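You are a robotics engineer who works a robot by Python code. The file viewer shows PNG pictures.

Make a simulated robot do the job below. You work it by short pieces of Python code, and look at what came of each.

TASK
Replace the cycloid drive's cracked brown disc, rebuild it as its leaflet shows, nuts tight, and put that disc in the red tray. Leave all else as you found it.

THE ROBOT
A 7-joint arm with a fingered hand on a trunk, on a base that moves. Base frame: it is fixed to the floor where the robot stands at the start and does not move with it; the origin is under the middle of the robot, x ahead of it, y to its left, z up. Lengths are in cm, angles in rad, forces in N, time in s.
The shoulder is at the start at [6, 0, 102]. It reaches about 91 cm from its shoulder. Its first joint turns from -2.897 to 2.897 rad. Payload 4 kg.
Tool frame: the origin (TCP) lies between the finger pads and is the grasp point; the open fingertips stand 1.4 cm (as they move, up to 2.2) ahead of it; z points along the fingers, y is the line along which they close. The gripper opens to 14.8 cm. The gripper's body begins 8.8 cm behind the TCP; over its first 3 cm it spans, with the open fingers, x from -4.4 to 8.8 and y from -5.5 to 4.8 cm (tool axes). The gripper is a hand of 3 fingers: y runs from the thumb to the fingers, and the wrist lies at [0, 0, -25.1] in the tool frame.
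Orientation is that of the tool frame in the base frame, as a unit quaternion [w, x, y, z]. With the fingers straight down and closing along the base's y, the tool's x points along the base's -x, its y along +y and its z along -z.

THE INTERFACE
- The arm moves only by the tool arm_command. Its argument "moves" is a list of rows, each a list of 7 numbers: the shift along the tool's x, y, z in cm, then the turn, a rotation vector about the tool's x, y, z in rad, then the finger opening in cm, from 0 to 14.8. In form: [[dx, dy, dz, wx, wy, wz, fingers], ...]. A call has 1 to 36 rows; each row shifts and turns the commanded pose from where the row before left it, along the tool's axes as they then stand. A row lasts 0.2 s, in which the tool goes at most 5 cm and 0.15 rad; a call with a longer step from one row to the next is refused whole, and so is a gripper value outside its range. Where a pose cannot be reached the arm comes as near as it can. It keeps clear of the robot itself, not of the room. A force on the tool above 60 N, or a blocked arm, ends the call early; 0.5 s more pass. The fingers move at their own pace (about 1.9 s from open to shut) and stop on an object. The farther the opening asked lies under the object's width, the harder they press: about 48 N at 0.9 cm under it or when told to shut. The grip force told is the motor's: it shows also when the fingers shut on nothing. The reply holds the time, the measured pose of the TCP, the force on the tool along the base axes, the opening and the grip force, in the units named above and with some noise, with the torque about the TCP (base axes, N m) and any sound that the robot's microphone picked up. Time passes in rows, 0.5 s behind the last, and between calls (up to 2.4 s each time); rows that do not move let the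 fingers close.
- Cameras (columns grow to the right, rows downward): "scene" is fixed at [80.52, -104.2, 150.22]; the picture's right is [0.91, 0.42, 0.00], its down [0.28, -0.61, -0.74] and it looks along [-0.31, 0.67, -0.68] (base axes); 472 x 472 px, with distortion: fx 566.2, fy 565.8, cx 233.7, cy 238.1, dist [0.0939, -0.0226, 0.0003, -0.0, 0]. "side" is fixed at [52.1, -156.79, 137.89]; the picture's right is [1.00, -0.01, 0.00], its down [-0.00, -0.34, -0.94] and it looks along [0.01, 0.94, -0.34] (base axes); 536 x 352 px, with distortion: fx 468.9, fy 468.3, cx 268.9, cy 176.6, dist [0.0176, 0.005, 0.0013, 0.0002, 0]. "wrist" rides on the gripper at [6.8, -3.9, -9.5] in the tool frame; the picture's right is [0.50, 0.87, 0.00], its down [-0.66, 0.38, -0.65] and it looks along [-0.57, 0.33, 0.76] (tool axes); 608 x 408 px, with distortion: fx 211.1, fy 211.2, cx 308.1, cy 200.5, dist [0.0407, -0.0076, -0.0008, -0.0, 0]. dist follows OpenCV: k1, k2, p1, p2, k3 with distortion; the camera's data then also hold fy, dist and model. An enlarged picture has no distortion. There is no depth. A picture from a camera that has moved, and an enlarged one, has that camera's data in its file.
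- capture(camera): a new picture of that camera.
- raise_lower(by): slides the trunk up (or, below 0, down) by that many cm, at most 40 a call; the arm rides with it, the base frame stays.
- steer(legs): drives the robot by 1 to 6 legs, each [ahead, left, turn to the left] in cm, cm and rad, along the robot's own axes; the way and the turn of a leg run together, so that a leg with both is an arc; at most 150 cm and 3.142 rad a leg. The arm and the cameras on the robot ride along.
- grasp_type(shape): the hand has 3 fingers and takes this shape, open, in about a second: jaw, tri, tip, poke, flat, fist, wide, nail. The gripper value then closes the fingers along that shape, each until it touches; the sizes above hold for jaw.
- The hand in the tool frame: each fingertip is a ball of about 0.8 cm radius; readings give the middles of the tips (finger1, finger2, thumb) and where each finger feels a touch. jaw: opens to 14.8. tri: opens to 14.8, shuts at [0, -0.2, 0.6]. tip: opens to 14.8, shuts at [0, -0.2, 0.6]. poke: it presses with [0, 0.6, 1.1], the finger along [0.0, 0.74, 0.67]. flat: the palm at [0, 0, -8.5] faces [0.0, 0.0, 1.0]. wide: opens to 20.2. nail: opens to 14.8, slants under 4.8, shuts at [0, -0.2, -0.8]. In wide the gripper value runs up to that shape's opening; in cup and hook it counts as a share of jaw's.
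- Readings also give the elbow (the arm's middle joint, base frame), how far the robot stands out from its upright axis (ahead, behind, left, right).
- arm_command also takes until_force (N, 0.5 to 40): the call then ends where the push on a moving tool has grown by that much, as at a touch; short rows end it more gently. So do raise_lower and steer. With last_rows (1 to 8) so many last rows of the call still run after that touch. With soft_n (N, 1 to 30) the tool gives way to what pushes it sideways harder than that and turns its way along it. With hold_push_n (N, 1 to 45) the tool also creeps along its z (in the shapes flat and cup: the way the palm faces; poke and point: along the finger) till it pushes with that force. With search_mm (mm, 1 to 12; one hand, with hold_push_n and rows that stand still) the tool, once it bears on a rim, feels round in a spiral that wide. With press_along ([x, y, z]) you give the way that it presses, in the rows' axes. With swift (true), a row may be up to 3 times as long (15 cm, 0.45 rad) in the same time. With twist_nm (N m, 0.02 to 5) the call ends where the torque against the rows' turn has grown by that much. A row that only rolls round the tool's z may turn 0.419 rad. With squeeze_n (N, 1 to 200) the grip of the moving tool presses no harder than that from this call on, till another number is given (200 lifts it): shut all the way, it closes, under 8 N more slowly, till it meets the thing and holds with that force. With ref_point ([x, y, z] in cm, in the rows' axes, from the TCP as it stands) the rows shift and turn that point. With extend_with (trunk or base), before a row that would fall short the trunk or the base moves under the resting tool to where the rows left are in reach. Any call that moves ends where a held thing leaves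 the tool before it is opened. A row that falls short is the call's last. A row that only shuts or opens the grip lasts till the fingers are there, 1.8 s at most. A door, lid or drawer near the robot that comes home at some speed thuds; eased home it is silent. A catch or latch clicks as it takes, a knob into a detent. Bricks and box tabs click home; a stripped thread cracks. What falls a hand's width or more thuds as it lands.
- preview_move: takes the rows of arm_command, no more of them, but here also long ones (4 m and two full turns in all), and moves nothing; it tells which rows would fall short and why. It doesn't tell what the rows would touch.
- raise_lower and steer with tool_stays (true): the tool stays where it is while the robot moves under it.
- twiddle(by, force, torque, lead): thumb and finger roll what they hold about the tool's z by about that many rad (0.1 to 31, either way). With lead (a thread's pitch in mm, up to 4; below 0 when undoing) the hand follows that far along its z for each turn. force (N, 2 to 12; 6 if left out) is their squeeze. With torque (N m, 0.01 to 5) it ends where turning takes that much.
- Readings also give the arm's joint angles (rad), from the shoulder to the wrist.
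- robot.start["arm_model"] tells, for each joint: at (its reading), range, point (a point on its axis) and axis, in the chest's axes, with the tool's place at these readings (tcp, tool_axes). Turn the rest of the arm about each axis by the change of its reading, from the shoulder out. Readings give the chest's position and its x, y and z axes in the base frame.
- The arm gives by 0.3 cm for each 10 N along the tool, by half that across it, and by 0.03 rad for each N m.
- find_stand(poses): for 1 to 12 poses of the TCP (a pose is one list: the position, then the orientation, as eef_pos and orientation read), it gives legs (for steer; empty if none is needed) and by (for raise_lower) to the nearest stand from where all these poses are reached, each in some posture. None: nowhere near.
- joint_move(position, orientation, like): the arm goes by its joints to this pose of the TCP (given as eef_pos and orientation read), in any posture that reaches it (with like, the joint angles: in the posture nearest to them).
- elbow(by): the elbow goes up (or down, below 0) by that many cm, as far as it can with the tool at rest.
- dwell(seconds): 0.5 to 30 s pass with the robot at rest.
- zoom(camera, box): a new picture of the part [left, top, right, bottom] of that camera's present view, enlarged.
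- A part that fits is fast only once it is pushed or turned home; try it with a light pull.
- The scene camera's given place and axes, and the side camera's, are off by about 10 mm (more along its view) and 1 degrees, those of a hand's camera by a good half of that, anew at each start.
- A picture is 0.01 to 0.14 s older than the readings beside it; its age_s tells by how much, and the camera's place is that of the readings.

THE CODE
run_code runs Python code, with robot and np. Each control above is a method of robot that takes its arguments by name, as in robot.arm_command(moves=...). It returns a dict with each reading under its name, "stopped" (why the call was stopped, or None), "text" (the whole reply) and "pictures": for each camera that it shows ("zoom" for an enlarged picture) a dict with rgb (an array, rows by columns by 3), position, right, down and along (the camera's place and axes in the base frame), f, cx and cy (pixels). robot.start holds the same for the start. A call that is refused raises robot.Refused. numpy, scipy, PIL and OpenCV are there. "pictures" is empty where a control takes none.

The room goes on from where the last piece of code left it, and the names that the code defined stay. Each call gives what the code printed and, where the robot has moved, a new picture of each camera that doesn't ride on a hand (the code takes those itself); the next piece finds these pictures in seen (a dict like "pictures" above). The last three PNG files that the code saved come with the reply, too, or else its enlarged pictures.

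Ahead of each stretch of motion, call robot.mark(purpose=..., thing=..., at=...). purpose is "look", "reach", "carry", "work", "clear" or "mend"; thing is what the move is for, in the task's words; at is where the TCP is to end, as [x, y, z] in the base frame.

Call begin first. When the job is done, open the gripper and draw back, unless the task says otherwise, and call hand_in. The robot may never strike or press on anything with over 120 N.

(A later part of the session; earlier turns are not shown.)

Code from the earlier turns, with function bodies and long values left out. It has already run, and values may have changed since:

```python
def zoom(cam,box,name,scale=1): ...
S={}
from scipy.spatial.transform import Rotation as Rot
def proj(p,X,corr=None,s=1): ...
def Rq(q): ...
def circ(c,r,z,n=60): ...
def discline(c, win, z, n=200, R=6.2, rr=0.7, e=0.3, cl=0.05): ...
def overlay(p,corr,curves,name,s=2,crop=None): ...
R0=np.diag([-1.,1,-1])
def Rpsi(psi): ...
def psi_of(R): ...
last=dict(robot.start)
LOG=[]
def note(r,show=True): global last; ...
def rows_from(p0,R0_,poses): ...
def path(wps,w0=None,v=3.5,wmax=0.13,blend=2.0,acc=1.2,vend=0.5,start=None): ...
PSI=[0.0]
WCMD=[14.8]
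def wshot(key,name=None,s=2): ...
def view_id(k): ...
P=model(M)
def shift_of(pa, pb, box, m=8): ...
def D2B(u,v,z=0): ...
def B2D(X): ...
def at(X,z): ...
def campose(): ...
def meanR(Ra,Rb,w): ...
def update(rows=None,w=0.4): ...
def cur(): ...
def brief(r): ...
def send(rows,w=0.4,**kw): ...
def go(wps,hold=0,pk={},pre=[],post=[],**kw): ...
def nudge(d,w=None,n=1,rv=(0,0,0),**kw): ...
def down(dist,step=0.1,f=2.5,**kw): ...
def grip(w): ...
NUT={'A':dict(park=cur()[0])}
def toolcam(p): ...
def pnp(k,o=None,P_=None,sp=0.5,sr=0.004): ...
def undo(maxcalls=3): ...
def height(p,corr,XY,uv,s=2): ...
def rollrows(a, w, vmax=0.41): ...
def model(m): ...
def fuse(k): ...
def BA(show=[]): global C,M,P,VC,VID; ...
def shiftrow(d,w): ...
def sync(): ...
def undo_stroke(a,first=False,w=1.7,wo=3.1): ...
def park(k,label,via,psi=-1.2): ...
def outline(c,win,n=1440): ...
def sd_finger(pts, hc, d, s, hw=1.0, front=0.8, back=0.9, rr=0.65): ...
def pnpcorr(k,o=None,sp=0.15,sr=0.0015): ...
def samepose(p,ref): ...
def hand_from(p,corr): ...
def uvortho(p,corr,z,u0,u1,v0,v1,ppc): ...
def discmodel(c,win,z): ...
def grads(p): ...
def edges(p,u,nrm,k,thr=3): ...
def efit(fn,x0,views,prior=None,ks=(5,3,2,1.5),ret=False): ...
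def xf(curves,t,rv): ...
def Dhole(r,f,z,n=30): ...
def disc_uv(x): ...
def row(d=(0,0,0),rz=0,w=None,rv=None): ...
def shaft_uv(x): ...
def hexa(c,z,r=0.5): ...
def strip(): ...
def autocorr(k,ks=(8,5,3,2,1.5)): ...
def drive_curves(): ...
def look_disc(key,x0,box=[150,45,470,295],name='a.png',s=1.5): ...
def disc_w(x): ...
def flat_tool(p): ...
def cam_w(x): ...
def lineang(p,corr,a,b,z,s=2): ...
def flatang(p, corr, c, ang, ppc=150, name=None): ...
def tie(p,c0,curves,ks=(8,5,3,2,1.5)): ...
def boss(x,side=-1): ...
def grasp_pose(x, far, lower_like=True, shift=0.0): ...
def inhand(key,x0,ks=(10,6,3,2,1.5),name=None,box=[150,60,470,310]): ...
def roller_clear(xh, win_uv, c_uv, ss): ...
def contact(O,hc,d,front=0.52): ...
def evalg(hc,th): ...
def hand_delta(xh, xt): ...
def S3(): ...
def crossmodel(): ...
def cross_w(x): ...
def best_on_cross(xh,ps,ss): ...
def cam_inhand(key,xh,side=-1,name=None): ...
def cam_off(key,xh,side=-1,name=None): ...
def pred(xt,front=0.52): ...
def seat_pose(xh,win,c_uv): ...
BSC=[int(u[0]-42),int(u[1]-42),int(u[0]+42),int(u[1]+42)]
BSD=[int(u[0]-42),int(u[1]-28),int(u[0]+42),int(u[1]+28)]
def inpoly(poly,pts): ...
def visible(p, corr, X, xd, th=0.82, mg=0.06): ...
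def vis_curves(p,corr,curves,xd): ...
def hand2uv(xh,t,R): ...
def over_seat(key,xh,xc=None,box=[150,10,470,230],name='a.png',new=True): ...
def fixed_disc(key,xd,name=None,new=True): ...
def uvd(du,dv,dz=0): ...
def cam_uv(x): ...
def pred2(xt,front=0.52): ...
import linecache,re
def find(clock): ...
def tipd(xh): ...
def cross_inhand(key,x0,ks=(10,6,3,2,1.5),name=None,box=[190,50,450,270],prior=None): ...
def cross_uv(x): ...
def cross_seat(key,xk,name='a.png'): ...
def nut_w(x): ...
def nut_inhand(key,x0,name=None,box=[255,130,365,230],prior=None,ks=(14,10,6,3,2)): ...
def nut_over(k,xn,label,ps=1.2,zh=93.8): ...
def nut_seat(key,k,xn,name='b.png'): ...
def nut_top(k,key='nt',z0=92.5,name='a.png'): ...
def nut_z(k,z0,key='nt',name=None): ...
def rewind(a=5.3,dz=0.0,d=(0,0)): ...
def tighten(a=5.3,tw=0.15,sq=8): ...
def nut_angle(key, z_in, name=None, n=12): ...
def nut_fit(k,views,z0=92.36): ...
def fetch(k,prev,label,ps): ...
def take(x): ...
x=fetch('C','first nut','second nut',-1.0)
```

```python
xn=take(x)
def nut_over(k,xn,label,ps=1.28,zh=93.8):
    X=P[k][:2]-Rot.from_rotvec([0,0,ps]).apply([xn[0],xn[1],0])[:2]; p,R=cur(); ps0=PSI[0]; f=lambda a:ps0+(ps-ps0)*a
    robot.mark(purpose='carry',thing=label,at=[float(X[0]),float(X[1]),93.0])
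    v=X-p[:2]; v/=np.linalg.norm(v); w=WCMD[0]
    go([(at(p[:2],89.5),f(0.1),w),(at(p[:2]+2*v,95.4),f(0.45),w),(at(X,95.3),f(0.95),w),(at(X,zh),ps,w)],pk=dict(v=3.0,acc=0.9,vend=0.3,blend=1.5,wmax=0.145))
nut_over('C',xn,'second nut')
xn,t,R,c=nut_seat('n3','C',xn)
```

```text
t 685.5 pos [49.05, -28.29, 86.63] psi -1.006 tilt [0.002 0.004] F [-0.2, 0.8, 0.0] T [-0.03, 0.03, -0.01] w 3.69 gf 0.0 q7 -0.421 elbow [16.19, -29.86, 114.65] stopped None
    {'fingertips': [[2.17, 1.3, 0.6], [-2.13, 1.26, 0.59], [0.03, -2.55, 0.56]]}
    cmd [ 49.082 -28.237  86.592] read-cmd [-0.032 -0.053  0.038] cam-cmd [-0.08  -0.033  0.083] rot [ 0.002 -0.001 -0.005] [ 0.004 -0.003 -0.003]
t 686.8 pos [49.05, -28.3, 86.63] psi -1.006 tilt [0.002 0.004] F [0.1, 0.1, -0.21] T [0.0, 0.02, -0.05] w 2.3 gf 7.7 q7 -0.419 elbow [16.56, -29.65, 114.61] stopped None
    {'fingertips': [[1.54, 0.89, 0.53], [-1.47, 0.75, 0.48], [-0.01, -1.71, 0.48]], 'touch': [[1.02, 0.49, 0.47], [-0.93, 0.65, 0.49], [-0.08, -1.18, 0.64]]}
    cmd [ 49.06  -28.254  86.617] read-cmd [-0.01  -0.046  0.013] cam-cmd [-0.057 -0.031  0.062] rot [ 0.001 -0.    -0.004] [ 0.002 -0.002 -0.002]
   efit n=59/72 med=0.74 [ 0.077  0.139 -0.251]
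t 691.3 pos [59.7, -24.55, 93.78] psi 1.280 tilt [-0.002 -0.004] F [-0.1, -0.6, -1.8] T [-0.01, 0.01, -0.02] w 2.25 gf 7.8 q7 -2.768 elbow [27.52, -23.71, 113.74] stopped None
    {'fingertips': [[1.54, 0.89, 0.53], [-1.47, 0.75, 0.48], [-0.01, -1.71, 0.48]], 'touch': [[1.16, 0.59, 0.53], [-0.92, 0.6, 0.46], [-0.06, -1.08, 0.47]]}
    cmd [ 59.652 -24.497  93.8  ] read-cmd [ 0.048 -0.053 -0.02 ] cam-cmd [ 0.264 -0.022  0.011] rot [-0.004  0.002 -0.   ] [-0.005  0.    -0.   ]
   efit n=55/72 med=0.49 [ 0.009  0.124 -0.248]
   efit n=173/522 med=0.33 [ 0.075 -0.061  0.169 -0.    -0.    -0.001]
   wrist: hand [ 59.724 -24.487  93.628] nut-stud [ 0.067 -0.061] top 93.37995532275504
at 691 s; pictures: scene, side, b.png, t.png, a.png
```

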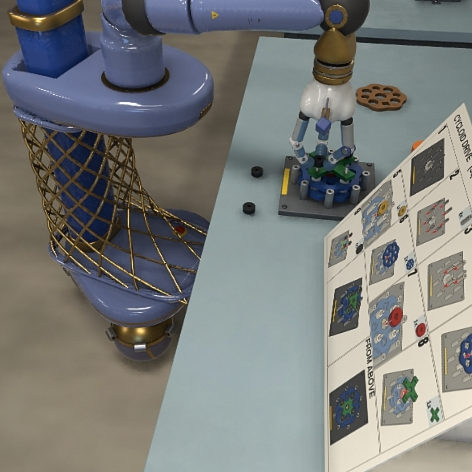

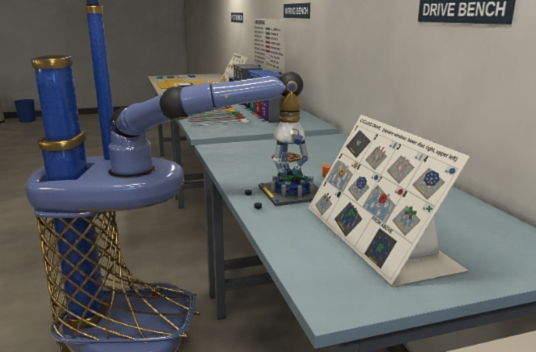

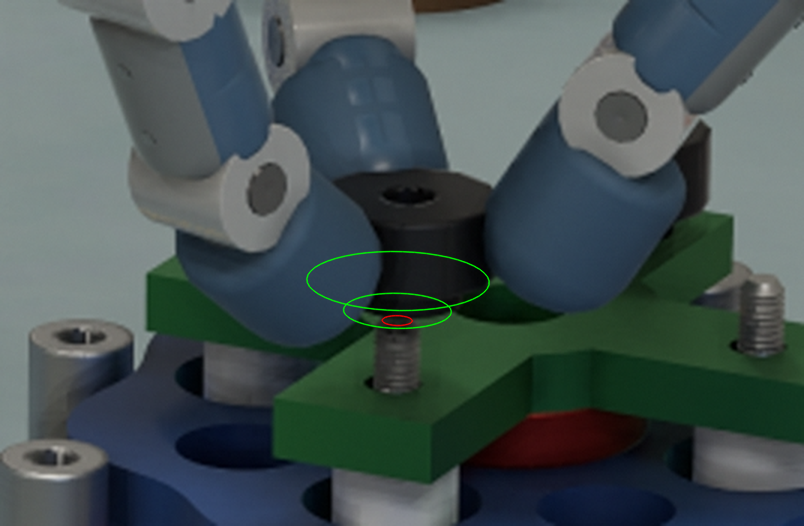

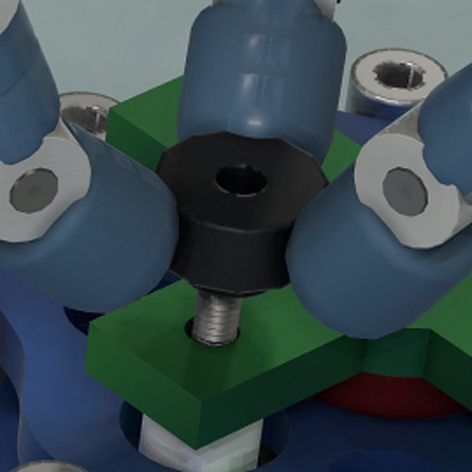

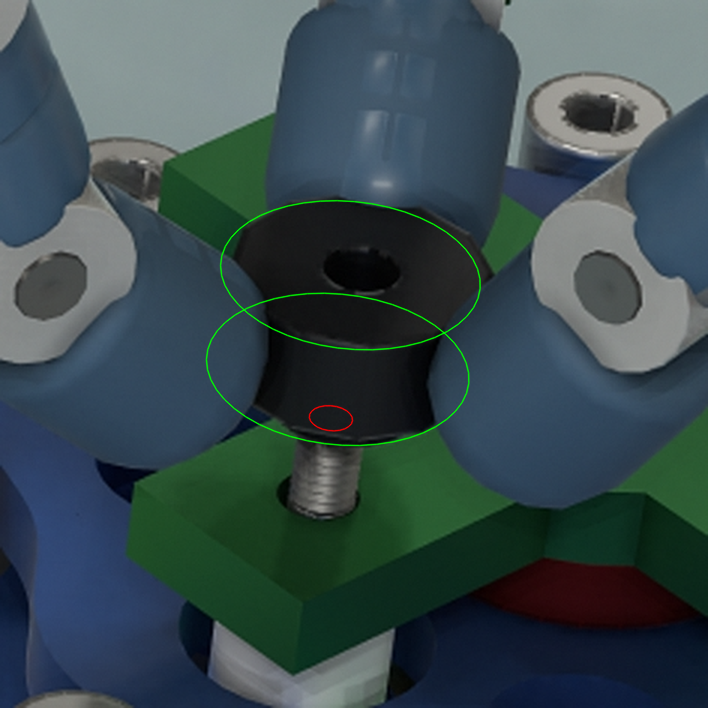

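```python
def nut_fixed(key,k,c):
    cu=lambda x:[circ(P[k]+np.r_[x[1:3],0],1.124,x[0],48),circ(P[k]+np.r_[x[1:3],0],0.33,x[0],24)]
    return efit(cu,[c[2]+0.06,*(c[:2]-P[k][:2])],[(S[key+'s'],C[0]),(S[key+'d'],C[1])],prior=[0.1,0.1,0.1],ks=(10,6,4,3))
def put_on(k,label,xn,t,c):
    f=nut_fixed('n3',k,c); e=0.5*(f[1:3]+c[:2]-P[k][:2]); print('offset',e)
    robot.mark(purpose='work',thing=label,at=[float(P[k][0]),float(P[k][1]),92.6])
    r=send(row((-e[0],-e[1],-0.02))+row((0,0,-0.12))*10,until_force=2.5); assert r['stopped']
    xn,t,R,c=nut_seat('n4',k,xn); f=nut_fixed('n4',k,c); return xn,t,c,f
xn,t,c,f=put_on('C','second nut',xn,t,c)
assert f[0]<92.9
A=5.45
r=send(row(np.r_[P['C'][:2]-t[:2],-0.1])+rollrows(A,1.7),twist_nm=0.15); assert not r['stopped']
rewind(A); z=nut_z('C',92.69)
r=tighten(A); assert not r['stopped']; rewind(A); z=nut_z('C',z-0.085,name=1)
```

```text
efit n=103/144 med=0.73 [93.538  0.128 -0.117]
offset [ 0.098 -0.089]
t 693.5 pos [59.54, -24.47, 93.08] psi 1.280 tilt [-0.002 -0.004] F [-0.8, -0.1, -2.6] T [0.0, 0.02, 0.03] w 2.25 gf 8.2 q7 -2.754 elbow [27.24, -23.82, 112.94] stopped stopped in row 9: the force on the tool changed by as much as was asked; the commanded pose now lies on the row's line, as far along as the tool got
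    {'fingertips': [[1.54, 0.89, 0.53], [-1.47, 0.75, 0.48], [-0.01, -1.71, 0.48]], 'touch': [[1.11, 0.52, 0.55], [-0.92, 0.58, 0.56], [-0.14, -1.18, 0.54]]}
    cam tcp [ 59.845 -24.499  93.031]
   efit n=54/72 med=0.58 [-0.061  0.092 -0.188]
   efit n=168/522 med=0.38 [ 0.028 -0.492  0.083 -0.037 -0.    -0.002]
   wrist: hand [ 59.664 -24.473  92.966] nut-stud [ 0.016 -0.117] top 92.77732877183621
   efit n=101/144 med=0.74 [92.772  0.011 -0.002]
t 697.0 pos [59.37, -24.44, 92.87] psi 2.109 tilt [-0.001 -0.002] F [2.6, -2.3, 1.6] T [-0.05, -0.03, 0.06] w 2.08 gf 8.0 q7 2.536 elbow [27.22, -19.62, 119.79] stopped None
    {'fingertips': [[1.69, 0.82, 0.45], [-1.34, 0.79, 0.45], [-0.01, -1.71, 0.48]], 'touch': [[1.08, 0.59, 0.46], [-0.79, 0.46, 0.45], [-0.03, -1.08, 0.5]]}
    cmd [ 59.569 -24.395  92.955] read-cmd [-0.199 -0.045 -0.085] cam-cmd [ 0.07   0.146 -0.092] rot [ 0.004 -0.    -0.003] [ 0.003  0.    -0.004]
t 701.7 pos [59.38, -24.4, 92.85] psi 1.281 tilt [-0.    -0.003] F [1.1, -1.1, -0.6] T [0.03, 0.03, -0.01] w 2.93 gf 0.0 q7 -2.756 elbow [27.51, -23.94, 113.44] stopped None
    {'fingertips': [[2.12, 1.07, 0.53], [-1.97, 1.11, 0.61], [-0.01, -2.34, 0.67]]}
    cmd [ 59.543 -24.375  92.92 ] read-cmd [-0.163 -0.025 -0.07 ] cam-cmd [0.132 0.113 0.002] rot [ 0.002 -0.001  0.005] [ 0.002 -0.003  0.005]
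   efit n=127/144 med=0.66 [92.691  0.01  -0.003]
t 705.9 pos [59.49, -24.3, 92.77] psi 2.110 tilt [-0.001 -0.006] F [0.4, -2.3, 0.4] T [0.0, 0.0, 0.05] w 2.2 gf 8.1 q7 2.545 elbow [27.21, -19.82, 119.66] stopped None
    {'fingertips': [[1.58, 0.93, 0.42], [-1.23, 0.87, 0.34], [0.05, -1.67, 0.49]], 'touch': [[1.07, 0.59, 0.58], [-0.83, 0.64, 0.39], [0.02, -1.12, 0.59]]}
    cmd [ 59.537 -24.357  92.819] read-cmd [-0.047  0.057 -0.049] cam-cmd [ 0.028  0.235 -0.146] rot [-0.003  0.001 -0.001] [-0.001  0.002 -0.004]
t 710.6 pos [59.43, -24.25, 92.78] psi 1.277 tilt [-0.002 -0.001] F [-0.1, 0.5, -0.3] T [0.01, -0.01, 0.02] w 3.07 gf 0.0 q7 -2.751 elbow [27.41, -23.98, 113.06] stopped None
    {'fingertips': [[1.93, 1.08, 0.62], [-1.92, 1.1, 0.52], [-0.02, -2.32, 0.61]]}
    cmd [ 59.533 -24.299  92.78 ] read-cmd [-0.103  0.049 -0.   ] cam-cmd [0.25  0.107 0.037] rot [ 0.003  0.    -0.001] [0.004 0.001 0.   ]
   efit n=125/144 med=0.67 [92.606  0.006  0.   ]
at 711 s; pictures: scene, side, t.png, a.png, b.png
```

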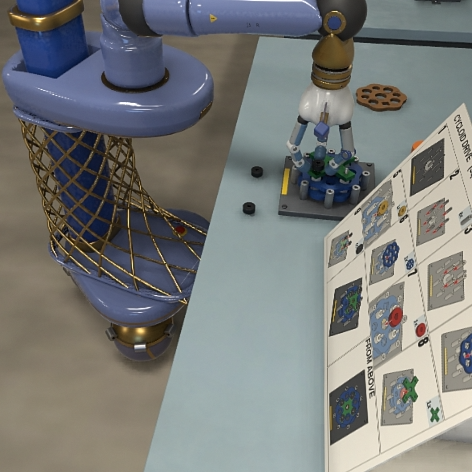

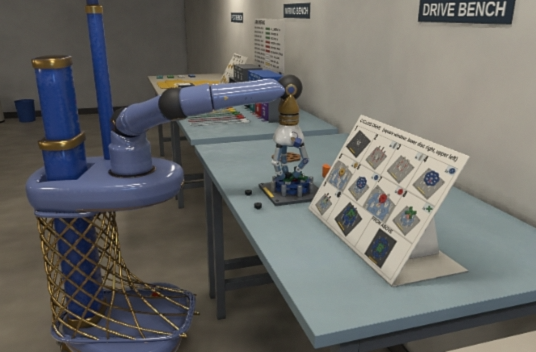

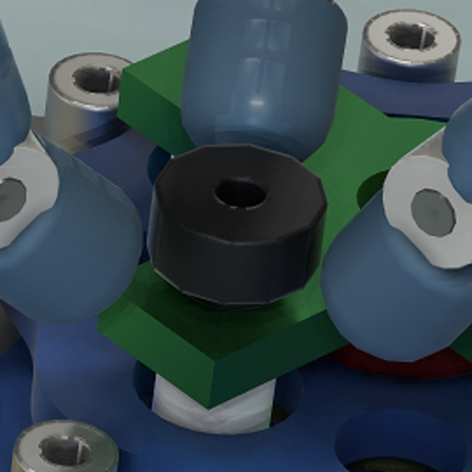

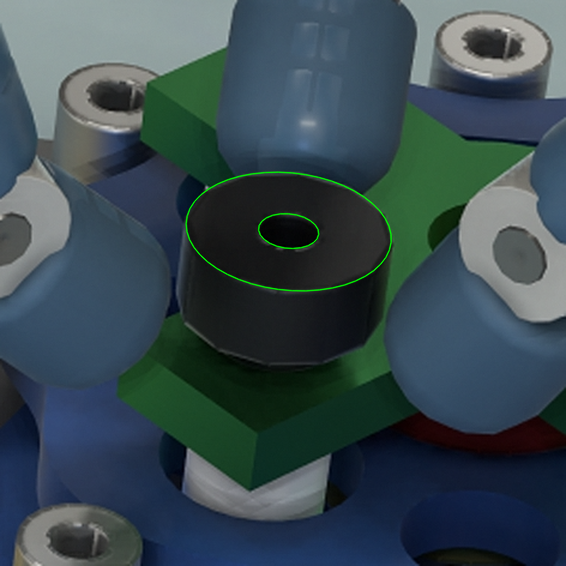

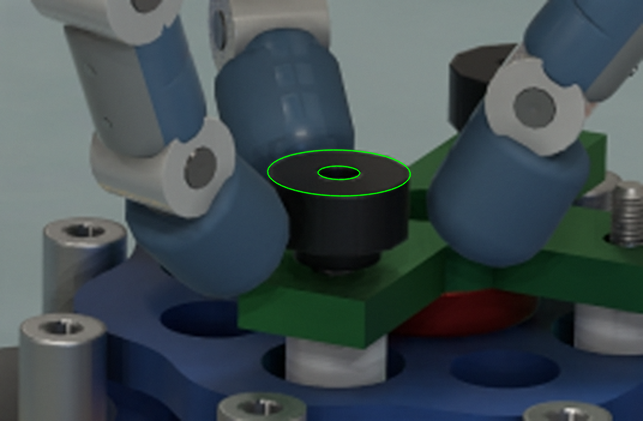

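```python
A=5.57
r=tighten(A); assert not r['stopped']; rewind(A,dz=0.05); z=nut_z('C',z-0.088)
r=tighten(A); assert not r['stopped']; rewind(A); z=nut_z('C',z-0.088)
def final(fast,slow,tw=0.3):
    rows=grip(1.0)+[[0,0,0.08,0,0,0,1.0]]+rollrows(fast,1.0)[:-1]
    done=sum(r_[5] for r_ in rows); rest=fast+slow-done; n=int(np.ceil(rest/0.13))
    return send(rows+[[0,0,0,0,0,rest/n,1.0]]*n+[[0,0,0,0,0,0,1.0]]*2,twist_nm=tw,squeeze_n=24)
r=final(4.0,1.57); print(r['text'])
```

```text
t 714.9 pos [59.49, -24.41, 92.69] psi 1.988 tilt [-0.003 -0.008] F [1.2, -3.1, -0.7] T [-0.06, -0.02, 0.04] w 2.31 gf 7.6 q7 2.669 elbow [27.16, -19.81, 119.47] stopped None
    {'fingertips': [[1.55, 0.78, 0.47], [-1.44, 0.79, 0.35], [0.01, -1.64, 0.51]], 'touch': [[1.0, 0.51, 0.41], [-0.89, 0.56, 0.38], [-0.07, -1.2, 0.52]]}
    cmd [ 59.562 -24.268  92.699] read-cmd [-0.072 -0.142 -0.009] cam-cmd [ 0.095 -0.055 -0.147] rot [-0.005  0.001 -0.002] [-0.003  0.003 -0.003]
t 719.3 pos [59.45, -24.26, 92.87] psi 1.280 tilt [-0.    -0.003] F [0.3, -0.7, -0.7] T [0.01, 0.0, 0.01] w 2.93 gf 0.0 q7 -2.749 elbow [27.34, -24.14, 113.39] stopped None
    {'fingertips': [[1.99, 1.16, 0.66], [-1.99, 1.2, 0.57], [0.02, -2.28, 0.58]]}
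    cmd [ 59.567 -24.307  92.718] read-cmd [-0.117  0.047  0.152] cam-cmd [0.194 0.011 0.057] rot [ 0.002 -0.002  0.003] [ 0.001 -0.003  0.003]
   efit n=125/144 med=0.54 [92.527  0.011 -0.003]
t 723.6 pos [59.43, -24.31, 92.67] psi 1.988 tilt [-0.004  0.001] F [0.2, -3.0, 0.6] T [0.0, 0.0, 0.01] w 2.05 gf 7.4 q7 2.651 elbow [27.11, -19.44, 119.96] stopped None
    {'fingertips': [[1.63, 0.78, 0.52], [-1.39, 0.82, 0.51], [0.0, -1.7, 0.5]], 'touch': [[1.12, 0.54, 0.56], [-0.89, 0.48, 0.52], [0.11, -1.09, 0.52]]}
    cmd [ 59.582 -24.296  92.671] read-cmd [-0.152 -0.014 -0.001] cam-cmd [ 0.077  0.036 -0.06 ] rot [ 0.004  0.003 -0.002] [ 0.005  0.003 -0.002]
t 728.1 pos [59.47, -24.35, 92.7] psi 1.280 tilt [-0.002 -0.004] F [-0.5, 0.1, -0.6] T [0.0, -0.02, 0.01] w 3.02 gf 0.0 q7 -2.754 elbow [27.26, -23.89, 113.46] stopped None
    {'fingertips': [[1.97, 1.26, 0.61], [-2.07, 1.12, 0.61], [0.01, -2.31, 0.61]]}
    cmd [ 59.567 -24.292  92.659] read-cmd [-0.097 -0.058  0.041] cam-cmd [ 0.172 -0.001 -0.073] rot [-0.002 -0.001  0.003] [-0.002 -0.     0.003]
   efit n=129/144 med=0.57 [92.434  0.01   0.   ]
t 735.6 pos [59.54, -24.38, 92.52] psi 2.156 tilt [-0.001 -0.006] F [0.5, -1.7, -0.5] T [0.03, 0.01, 0.32] w 1.71 gf 24.0 q7 2.505 elbow [27.38, -19.88, 119.2] stopped stopped in row 26: the torque grew by the amount asked; the commanded pose is now the measured one
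    {'fingertips': [[1.15, 0.7, 0.41], [-1.1, 0.66, 0.36], [0.0, -1.18, 0.36]], 'touch': [[0.96, 0.62, 0.42], [-0.98, 0.6, 0.43], [0.05, -1.0, 0.33]]}
    cam tcp [ 59.736 -24.286  92.611]
clock: 735.6
eef_pos: [59.54, -24.38, 92.52]
orientation: [0.003, 0.881, -0.473, 0.001]
force: [0.5, -1.7, -0.5]
torque: [0.03, 0.01, 0.32]
width: 1.71
gripper_force: 24.0
shape: tip
fingertips: [[1.15, 0.7, 0.41], [-1.1, 0.66, 0.36], [0.0, -1.18, 0.36]]
touch: [[0.96, 0.62, 0.42], [-0.98, 0.6, 0.43], [0.05, -1.0, 0.33]]
joint angles: [-2.288, -0.976, -2.187, 1.052, -0.757, 1.435, 2.505]
elbow: [27.38, -19.88, 119.2]
joints allow a turn about the tool's z of: [0.524, -5.585]
trunk travel left (down, up): [-45.8, 13.2]
robot x, y, heading: [-0.08, -0.14, -0.004]
stands out: [69.5, 28.5, 31.0, 30.2]
chest position: [0.01, 0.08, 102.31]
chest axes: [[1.0, 0.0001, -0.0001], [-0.0001, 1.0, 0.0001], [0.0001, -0.0001, 1.0]]
stopped in row 26: the torque grew by the amount asked; the commanded pose is now the measured one
at 736 s; pictures: scene, side, t.png
```

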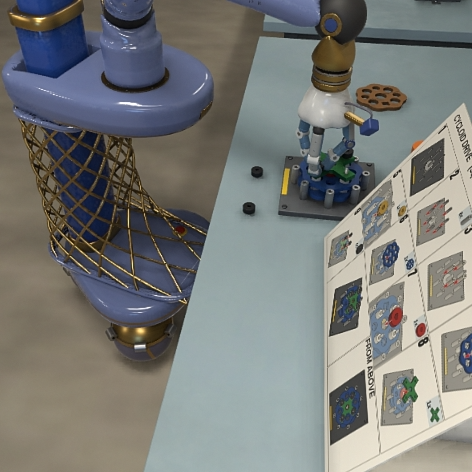

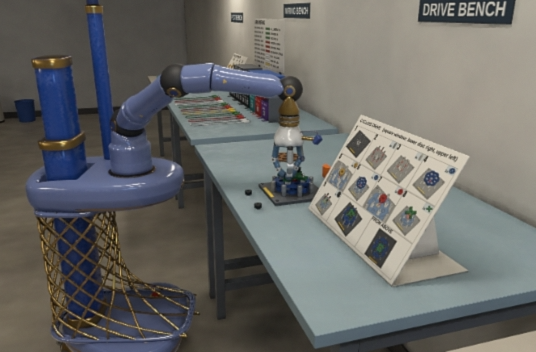

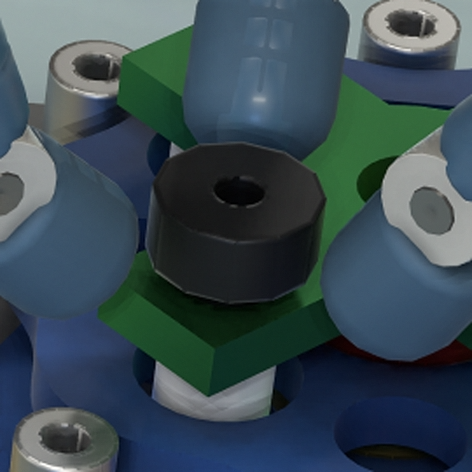

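```python
x=fetch('A','second nut','third nut',-1.4)
S['q1']=zoom('scene',BSC,'b.png',1.3); S['q2']=zoom('side',BSD,'c.png',1.3)
for k in 'BC': nut_fit(k,[(S['q1'],C[0]),(S['q2'],C[1])])
```

```text
t 736.7 pos [59.52, -24.37, 92.55] psi 2.143 tilt [-0.001 -0.006] F [-0.1, -0.49, 0.36] T [0.03, 0.01, -0.04] w 3.66 gf 0.0 q7 2.513 elbow [27.38, -19.88, 119.2] stopped None
    {'fingertips': [[2.2, 1.28, 0.59], [-2.17, 1.29, 0.47], [0.01, -2.53, 0.47]]}
    cmd [ 59.638 -24.333  92.566] read-cmd [-0.118 -0.037 -0.016] cam-cmd [ 0.027  0.02  -0.03 ] rot [-0.001 -0.002 -0.012] [ 0.001 -0.001 -0.012]
t 741.7 pos [47.46, -22.76, 87.99] psi -1.407 tilt [0.004 0.002] F [0.3, 0.0, 0.1] T [0.03, 0.0, 0.04] w 3.67 gf 0.0 q7 0.119 elbow [15.64, -28.45, 117.53] stopped None
    {'fingertips': [[2.29, 1.33, 0.68], [-2.24, 1.32, 0.64], [0.01, -2.59, 0.62]]}
    cmd [ 47.542 -22.788  88.   ] read-cmd [-0.082  0.028 -0.01 ] cam-cmd [-0.134  0.113 -0.099] rot [ 0.002 -0.004 -0.007] [ 0.001 -0.005 -0.007]
   efit n=63/72 med=0.42 [ 0.171  0.108 -1.688]
   efit n=133/144 med=0.32 [92.374  0.    -0.   ]
   efit n=127/144 med=0.48 [92.371 -0.002 -0.   ]
at 742 s; pictures: scene, side, a.png, b.png, c.png
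```

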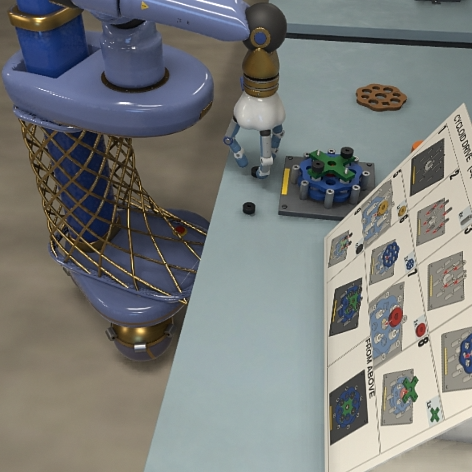

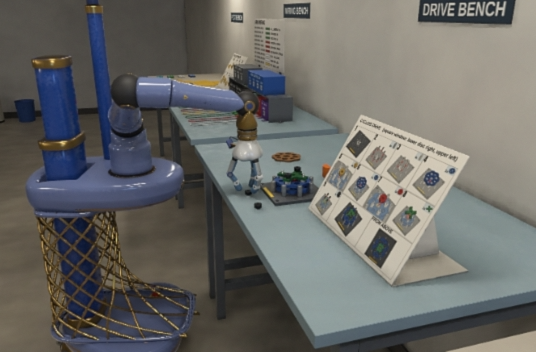

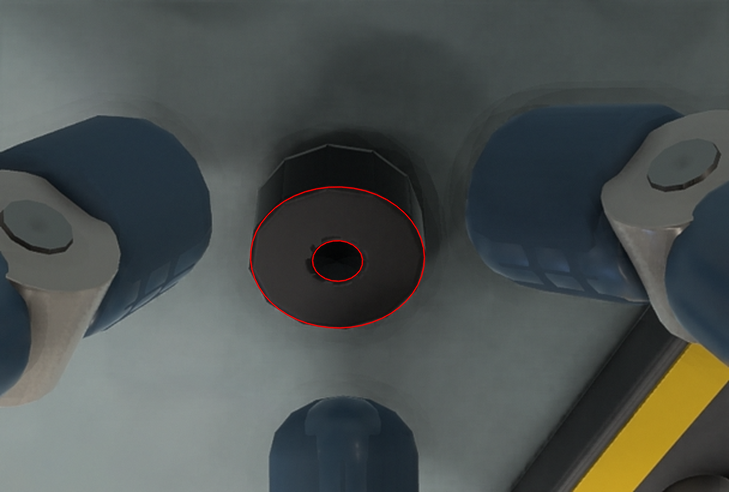

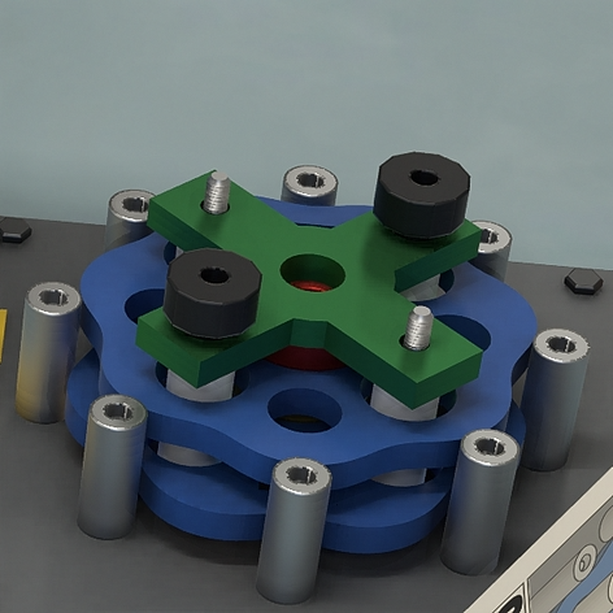

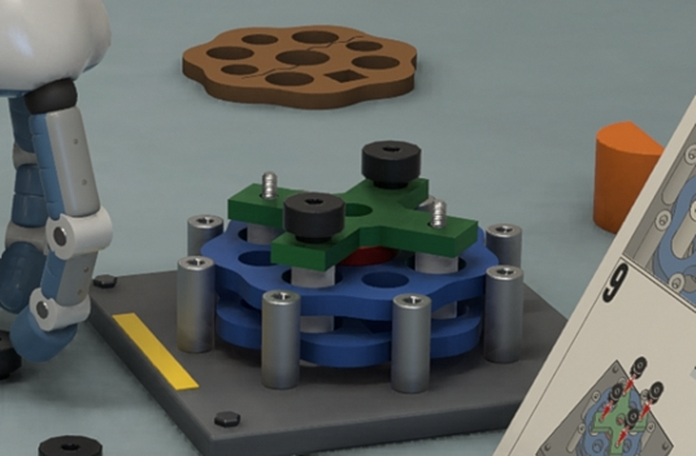

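```python
xn=take(x)
nut_over('A',xn,'third nut')
xn,t,R,c=nut_seat('n3','A',xn)
```

```text
t 742.8 pos [47.58, -22.87, 86.69] psi -1.408 tilt [0.004 0.002] F [0.3, -0.2, 0.3] T [-0.02, -0.01, -0.03] w 3.67 gf 0.0 q7 0.131 elbow [15.83, -28.81, 116.71] stopped None
    {'fingertips': [[2.29, 1.33, 0.68], [-2.24, 1.32, 0.64], [0.01, -2.59, 0.62]]}
    cmd [ 47.634 -22.911  86.541] read-cmd [-0.054  0.041  0.149] cam-cmd [-0.115  0.001  0.09 ] rot [ 0.001 -0.002 -0.005] [-0.001 -0.    -0.005]
t 744.4 pos [47.59, -22.87, 86.7] psi -1.408 tilt [0.004 0.002] F [-0.19, -0.12, -0.01] T [-0.01, 0.02, 0.02] w 2.24 gf 8.1 q7 0.131 elbow [15.83, -28.81, 116.71] stopped None
    {'fingertips': [[1.47, 0.76, 0.43], [-1.42, 0.91, 0.56], [-0.06, -1.63, 0.54]], 'touch': [[1.05, 0.46, 0.54], [-0.89, 0.66, 0.56], [-0.17, -1.22, 0.5]]}
    cmd [ 47.6   -22.902  86.589] read-cmd [-0.01   0.032  0.111] cam-cmd [-0.075  0.003  0.055] rot [ 0.001 -0.002 -0.003] [-0.001 -0.    -0.003]
   efit n=53/72 med=0.65 [ 0.157  0.137 -0.393]
t 749.2 pos [58.22, -19.79, 93.82] psi 1.280 tilt [-0.005 -0.004] F [0.5, 0.0, -0.2] T [0.02, 0.02, 0.01] w 2.24 gf 8.0 q7 -2.609 elbow [26.4, -24.28, 114.32] stopped None
    {'fingertips': [[1.43, 0.97, 0.51], [-1.42, 0.91, 0.56], [-0.06, -1.63, 0.54]], 'touch': [[1.01, 0.48, 0.48], [-0.88, 0.64, 0.51], [-0.1, -1.09, 0.49]]}
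    cmd [ 58.17  -19.842  93.8  ] read-cmd [0.05  0.052 0.02 ] cam-cmd [ 0.178  0.157 -0.042] rot [-0.004  0.005 -0.   ] [-0.001  0.003 -0.002]
   efit n=53/72 med=0.42 [ 0.016  0.08  -0.257]
   efit n=243/522 med=0.29 [ 0.04  -0.201 -0.061 -0.008 -0.003  0.004]
   wrist: hand [ 58.31  -19.855  93.765] nut-stud [ 0.153 -0.163] top 93.50857320350663
at 749 s; pictures: scene, side, b.png, t.png, a.png
```

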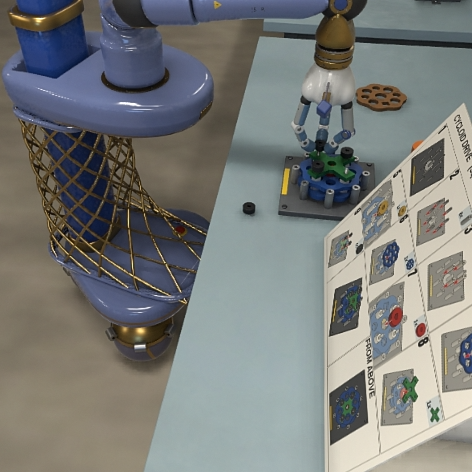

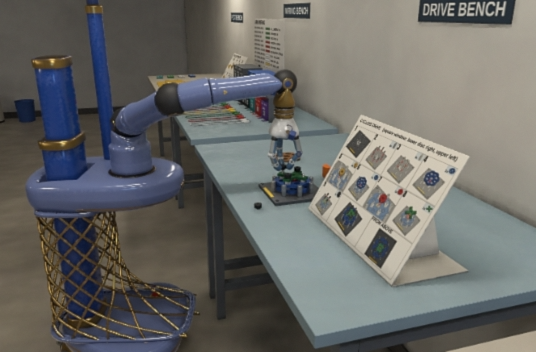

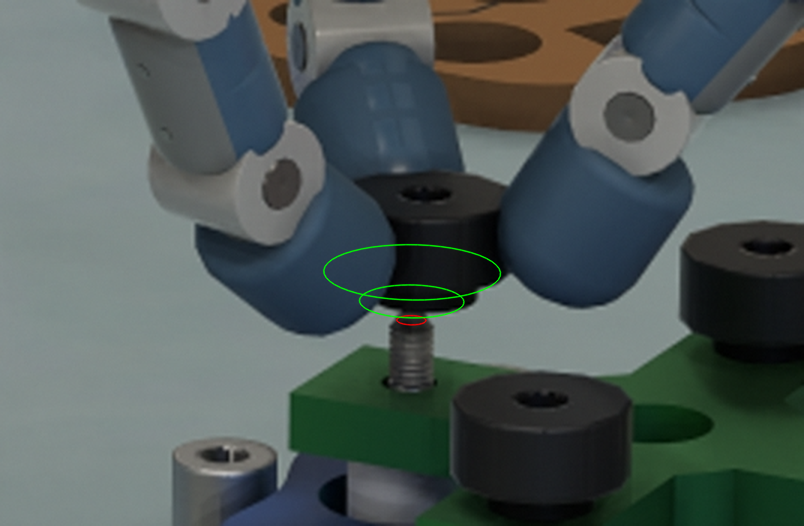

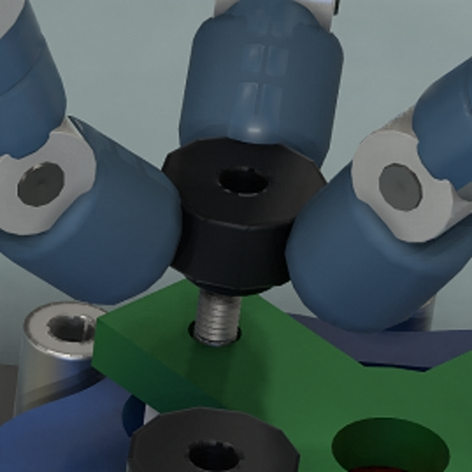

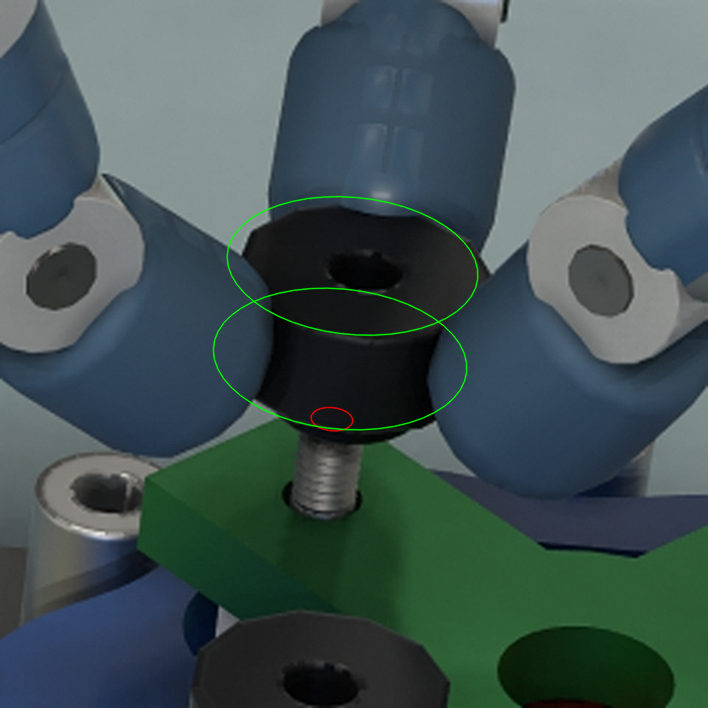

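```python
def run_down(k,label,xn,t,c,A=5.55):
    xn,t,c,f=put_on(k,label,xn,t,c); assert f[0]<92.88,f
    d=cur()[1]@R0.T@np.array([xn[0],xn[1]-0.05,0])+[0,0,-0.1]
    r=send(row(d)+rollrows(A,1.7),twist_nm=0.15); assert not r['stopped']
    rewind(A); z=nut_z(k,92.69); assert z<92.73
    for i in range(3):
        r=tighten(A); assert not r['stopped']; rewind(A,dz=0.04 if i==1 else 0); z1=nut_z(k,z-0.088,name=1 if i==2 else None); assert z1<z-0.05; z=z1
    return z
z=run_down('A','third nut',xn,t,c)
```

```text
efit n=85/144 med=0.68 [93.59   0.182 -0.21 ]
offset [ 0.167 -0.187]
t 751.8 pos [58.02, -19.6, 92.96] psi 1.280 tilt [-0.005 -0.004] F [0.4, -0.3, 1.8] T [0.01, 0.02, 0.02] w 2.26 gf 7.6 q7 -2.594 elbow [26.33, -24.49, 114.23] stopped stopped in row 10: the force on the tool changed by as much as was asked; the commanded pose now lies on the row's line, as far along as the tool got
    {'fingertips': [[1.57, 0.83, 0.42], [-1.39, 0.7, 0.47], [0.0, -1.78, 0.43]], 'touch': [[1.11, 0.47, 0.47], [-0.87, 0.45, 0.49], [-0.08, -1.19, 0.48]]}
    cam tcp [ 58.244 -19.546  92.952]
   efit n=55/72 med=0.37 [-0.007  0.027 -0.202]
   efit n=238/522 med=0.28 [ 0.028 -0.163  0.028 -0.006 -0.     0.   ]
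   wrist: hand [ 58.118 -19.625  92.878] nut-stud [0.006 0.029] top 92.67688765558984
   efit n=100/144 med=0.83 [92.752  0.01   0.025]
t 756.1 pos [58.04, -19.6, 92.85] psi 2.013 tilt [-0.003 -0.001] F [0.5, -0.8, 2.9] T [0.01, -0.01, 0.01] w 2.26 gf 7.9 q7 2.724 elbow [25.76, -18.2, 122.88] stopped None
    {'fingertips': [[1.47, 0.84, 0.42], [-1.48, 0.8, 0.48], [-0.02, -1.66, 0.45]], 'touch': [[0.95, 0.63, 0.56], [-0.96, 0.56, 0.45], [-0.06, -1.08, 0.55]]}
    cmd [ 58.153 -19.586  92.856] read-cmd [-0.113 -0.014 -0.006] cam-cmd [ 0.092  0.016 -0.   ] rot [ 0.001 -0.001  0.002] [ 0.002 -0.003  0.003]
t 760.3 pos [57.96, -19.61, 92.8] psi 1.281 tilt [-0.006 -0.002] F [-0.2, 0.4, 0.5] T [-0.02, 0.04, -0.03] w 2.97 gf 0.0 q7 -2.599 elbow [26.13, -24.39, 114.23] stopped None
    {'fingertips': [[1.94, 1.22, 0.63], [-1.92, 1.03, 0.64], [-0.08, -2.38, 0.61]]}
    cmd [ 58.148 -19.586  92.855] read-cmd [-0.188 -0.024 -0.055] cam-cmd [ 0.048 -0.014 -0.099] rot [-0.001  0.003  0.003] [ 0.001  0.002 -0.   ]
   efit n=131/144 med=0.72 [92.671  0.009  0.025]
t 764.7 pos [57.93, -19.72, 92.6] psi 2.013 tilt [-0.003 -0.001] F [-0.6, -0.7, 0.2] T [-0.05, 0.0, 0.0] w 1.9 gf 8.1 q7 2.714 elbow [25.93, -17.87, 122.84] stopped None
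    {'fingertips': [[1.48, 0.9, 0.57], [-1.53, 0.84, 0.63], [-0.01, -1.69, 0.66]], 'touch': [[0.9, 0.65, 0.6], [-1.02, 0.46, 0.54], [0.17, -1.02, 0.62]]}
    cmd [ 58.12  -19.594  92.736] read-cmd [-0.19  -0.126 -0.136] cam-cmd [ 0.213  0.018 -0.154] rot [ 0.001 -0.001  0.   ] [ 0.005 -0.001  0.003]
t 769.2 pos [58.04, -19.66, 92.61] psi 1.284 tilt [-0.003  0.   ] F [0.3, 0.1, -0.2] T [0.01, 0.02, -0.02] w 2.97 gf 0.2 q7 -2.602 elbow [26.07, -24.53, 114.64] stopped None
    {'fingertips': [[2.0, 1.11, 0.66], [-1.97, 1.12, 0.59], [-0.01, -2.27, 0.59]]}
    cmd [ 58.125 -19.615  92.678] read-cmd [-0.085 -0.045 -0.068] cam-cmd [-0.046 -0.072 -0.034] rot [ 0.001 -0.001  0.004] [ 0.002 -0.001  0.001]
   efit n=123/144 med=0.89 [92.596  0.017 -0.   ]
t 773.5 pos [58.05, -19.66, 92.33] psi 2.014 tilt [-0.003 -0.001] F [-0.1, -2.7, -0.4] T [-0.01, -0.01, 0.04] w 2.07 gf 7.9 q7 2.735 elbow [25.93, -18.65, 122.44] stopped None
    {'fingertips': [[1.37, 0.61, 0.37], [-1.11, 0.79, 0.42], [0.05, -1.49, 0.34]], 'touch': [[0.99, 0.48, 0.42], [-0.87, 0.63, 0.4], [0.02, -1.21, 0.35]]}
    cmd [ 58.098 -19.639  92.569] read-cmd [-0.048 -0.021 -0.239] cam-cmd [ 0.117  0.04  -0.164] rot [-0.001 -0.     0.   ] [ 0.002  0.001 -0.001]
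t 778.0 pos [57.98, -19.74, 92.48] psi 1.283 tilt [-0.006  0.001] F [0.5, -0.4, 0.1] T [-0.02, 0.01, 0.03] w 3.14 gf 0.0 q7 -2.602 elbow [26.04, -24.69, 114.01] stopped None
    {'fingertips': [[2.02, 1.2, 0.61], [-2.04, 1.25, 0.56], [0.07, -2.31, 0.6]]}
    cmd [ 58.112 -19.635  92.528] read-cmd [-0.132 -0.105 -0.048] cam-cmd [ 0.133 -0.078 -0.004] rot [0.    0.002 0.002] [0.002 0.001 0.003]
   efit n=127/144 med=0.83 [92.512  0.013  0.   ]
t 782.3 pos [58.03, -19.69, 92.4] psi 2.017 tilt [-0.004  0.   ] F [-1.7, -0.9, 0.1] T [0.0, -0.01, 0.01] w 1.77 gf 2.2 q7 2.721 elbow [26.14, -18.14, 122.67] stopped None
    {'fingertips': [[1.27, 0.71, 0.51], [-1.24, 0.76, 0.53], [-0.08, -1.59, 0.47]], 'touch': [[0.97, 0.43, 0.58], [-1.01, 0.63, 0.56], [0.05, -1.15, 0.46]]}
    cmd [ 58.112 -19.671  92.43 ] read-cmd [-0.082 -0.019 -0.03 ] cam-cmd [ 0.101 -0.022  0.071] rot [-0.     0.     0.002] [-0.001  0.002  0.001]
t 786.6 pos [58.05, -19.66, 92.53] psi 1.281 tilt [-0.002 -0.004] F [0.4, 0.5, -0.8] T [0.02, -0.03, 0.0] w 3.07 gf 0.0 q7 -2.597 elbow [26.19, -24.44, 114.17] stopped None
    {'fingertips': [[1.97, 1.09, 0.61], [-2.0, 1.2, 0.56], [0.02, -2.39, 0.65]]}
    cmd [ 58.116 -19.68   92.438] read-cmd [-0.066  0.02   0.092] cam-cmd [-0.066 -0.105  0.046] rot [-0.005 -0.003 -0.001] [-0.003 -0.002 -0.002]
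   efit n=124/144 med=0.72 [92.429  0.018 -0.   ]
at 787 s; pictures: scene, side, t.png, a.png, b.png
```

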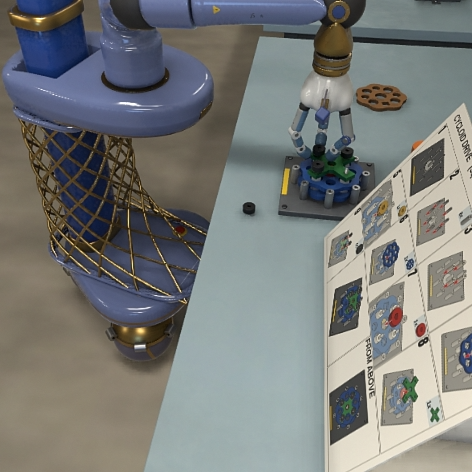

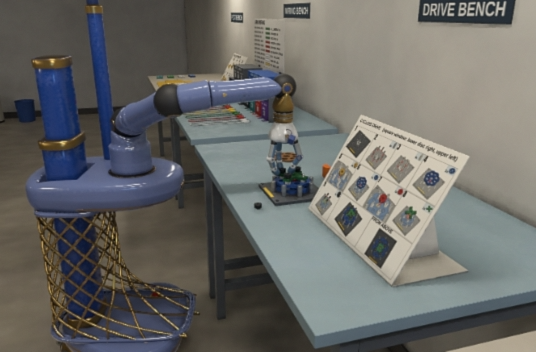

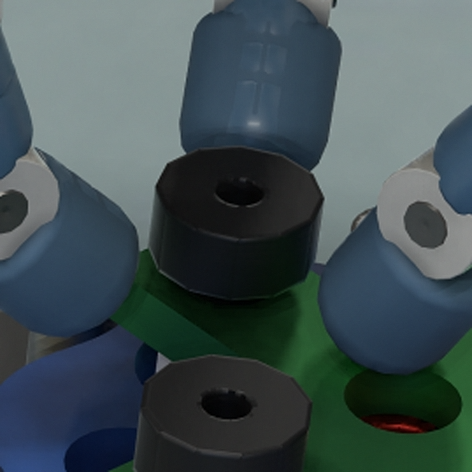

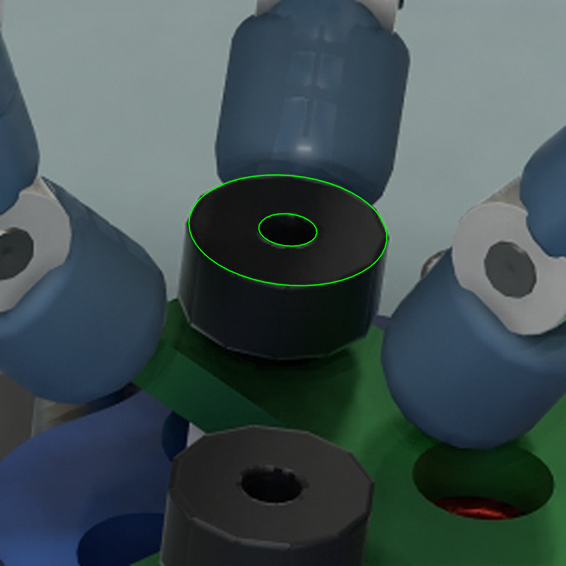

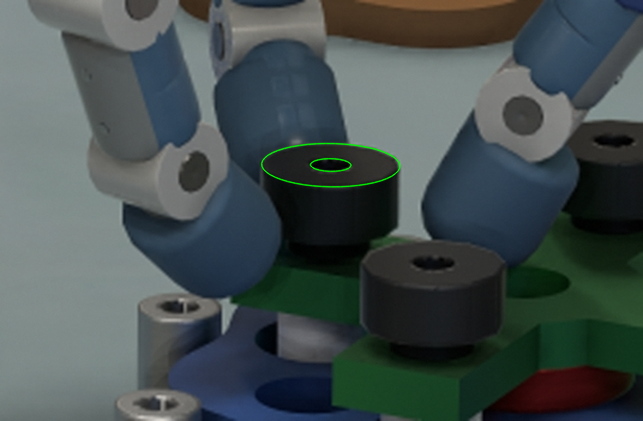

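```python
def final(fast,slow,tw=0.3,up=0.0):
    rows=([[0,0,-float(up),0,0,0,3.1]] if up>0.03 else [])+grip(1.0)+[[0,0,0.06,0,0,0,1.0]]+rollrows(fast,1.0)[:-1]
    done=sum(r_[5] for r_ in rows); rest=fast+slow-done; n=int(np.ceil(rest/0.13))
    return send(rows+[[0,0,0,0,0,rest/n,1.0]]*n+[[0,0,0,0,0,0,1.0]]*2,twist_nm=tw,squeeze_n=24)
r=final(4.0,1.62,up=0.2); print(r['text'])
```

```text
t 793.3 pos [58.09, -19.91, 92.49] psi 1.942 tilt [ 0.002 -0.001] F [0.42, -3.31, 0.03] T [0.03, 0.02, 0.15] w 2.13 gf 24.0 q7 2.782 elbow [25.87, -18.12, 122.78] stopped None
    {'fingertips': [[1.18, 0.31, 0.35], [-1.04, 1.02, 0.42], [0.05, -1.39, 0.41]], 'touch': [[0.94, 0.34, 0.27], [-0.98, 0.72, 0.39], [-0.1, -1.14, 0.34]]}
    cmd [ 58.09  -19.696  92.606] read-cmd [ 0.    -0.214 -0.116] cam-cmd [ 0.195 -0.068 -0.153] rot [-0.    -0.005 -0.003] [-0.001 -0.005 -0.003]
clock: 793.3
eef_pos: [58.09, -19.91, 92.49]
orientation: [0.0, 0.825, -0.564, 0.001]
force: [0.0, -3.8, 0.3]
mean force: [0.42, -3.31, 0.03]
torque: [0.03, 0.02, 0.15]
width: 2.13
gripper_force: 24.0
shape: tip
fingertips: [[1.18, 0.31, 0.35], [-1.04, 1.02, 0.42], [0.05, -1.39, 0.41]]
touch: [[0.94, 0.34, 0.27], [-0.98, 0.72, 0.39], [-0.1, -1.14, 0.34]]
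joint angles: [-2.304, -0.843, -2.271, 1.255, -0.632, 1.316, 2.782]
elbow: [25.87, -18.12, 122.78]
joints allow a turn about the tool's z of: [0.349, -5.934]
trunk travel left (down, up): [-45.7, 13.3]
robot x, y, heading: [-0.08, -0.14, -0.004]
stands out: [66.8, 28.5, 31.0, 27.3]
chest position: [-0.04, -0.06, 102.28]
chest axes: [[1.0, -0.0001, -0.0003], [0.0001, 1.0, 0.0004], [0.0003, -0.0004, 1.0]]
at 793 s; pictures: scene, side
```

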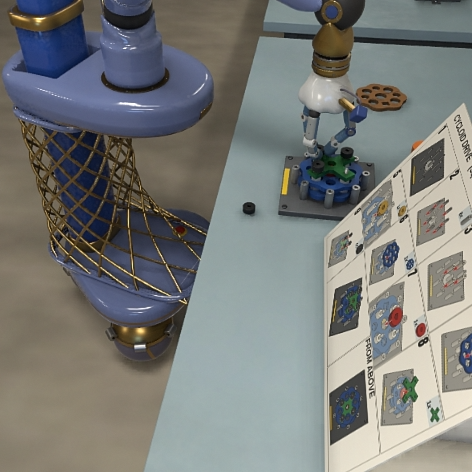

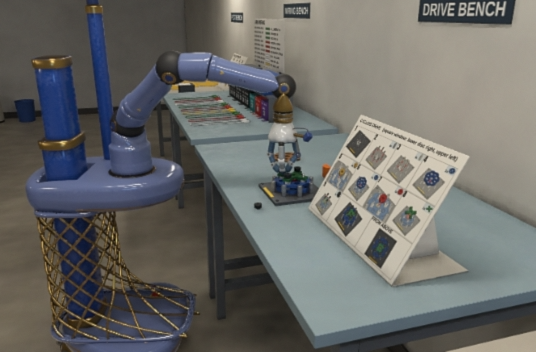

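```python
def snug(back=1.8,tw=0.3):
    rewind(back)
    x=nut_angle('na',92.37-last['eef_pos'][2])[2]; Rf=cur()[1]@R0.T
    d=Rf@np.array([x[0]-0.03,x[1]-0.08,0])*0.8+[0,0,np.clip(x[2]+0.25,-0.2,0.2)]
    n=int(back/0.1)-1
    r=send(row(d)+grip(1.2)+[[0,0,0,0,0,0,1.2]]*3+[[0,0,0,0,0,0.1,1.2]]*n+[[0,0,0,0,0,0,1.2]]*2,twist_nm=tw,squeeze_n=26); return r
r=snug(); a1=nut_angle('na',-0.25,'c.png')
```

```text
t 795.8 pos [57.99, -19.71, 92.53] psi -2.539 tilt [ 0.004 -0.001] F [0.2, 0.4, 0.1] T [0.02, -0.01, 0.0] w 3.06 gf 0.1 q7 1.119 elbow [25.8, -21.44, 119.3] stopped None
    {'fingertips': [[1.71, 0.51, 0.3], [-1.64, 1.24, 0.39], [0.01, -1.87, 0.35]], 'touch': [[0.92, 0.29, 0.26], None, None]}
    cmd [ 58.129 -19.753  92.552] read-cmd [-0.139  0.043 -0.022] cam-cmd [0.046 0.189 0.084] rot [ 0.    -0.006  0.001] [-0.001 -0.002 -0.001]
   efit n=67/72 med=0.76 [ 0.012  0.049 -0.161]
   amp {10: np.float64(0.003), 11: np.float64(0.004), 12: np.float64(0.01), 13: np.float64(0.003), 14: np.float64(0.006)} in hand -0.113 base 0.490
t 799.6 pos [57.93, -19.83, 92.67] psi 2.923 tilt [-0.006 -0.001] F [0.0, -1.2, -0.2] T [0.01, 0.04, 0.33] w 2.19 gf 25.8 q7 1.881 elbow [25.71, -20.3, 121.04] stopped stopped in row 14: the torque grew by the amount asked; the commanded pose is now the measured one
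    {'fingertips': [[1.36, 0.77, 0.48], [-1.3, 0.72, 0.48], [0.03, -1.6, 0.43]], 'touch': [[1.03, 0.65, 0.37], [-0.97, 0.51, 0.44], [0.07, -1.1, 0.48]]}
    cam tcp [ 58.152 -19.515  92.637]
   efit n=48/72 med=0.56 [ 0.006  0.106 -0.251]
   amp {10: np.float64(0.009), 11: np.float64(0.002), 12: np.float64(0.013), 13: np.float64(0.006), 14: np.float64(0.007)} in hand -0.113 base 0.192
at 800 s; pictures: scene, side, t.png, c.png
```

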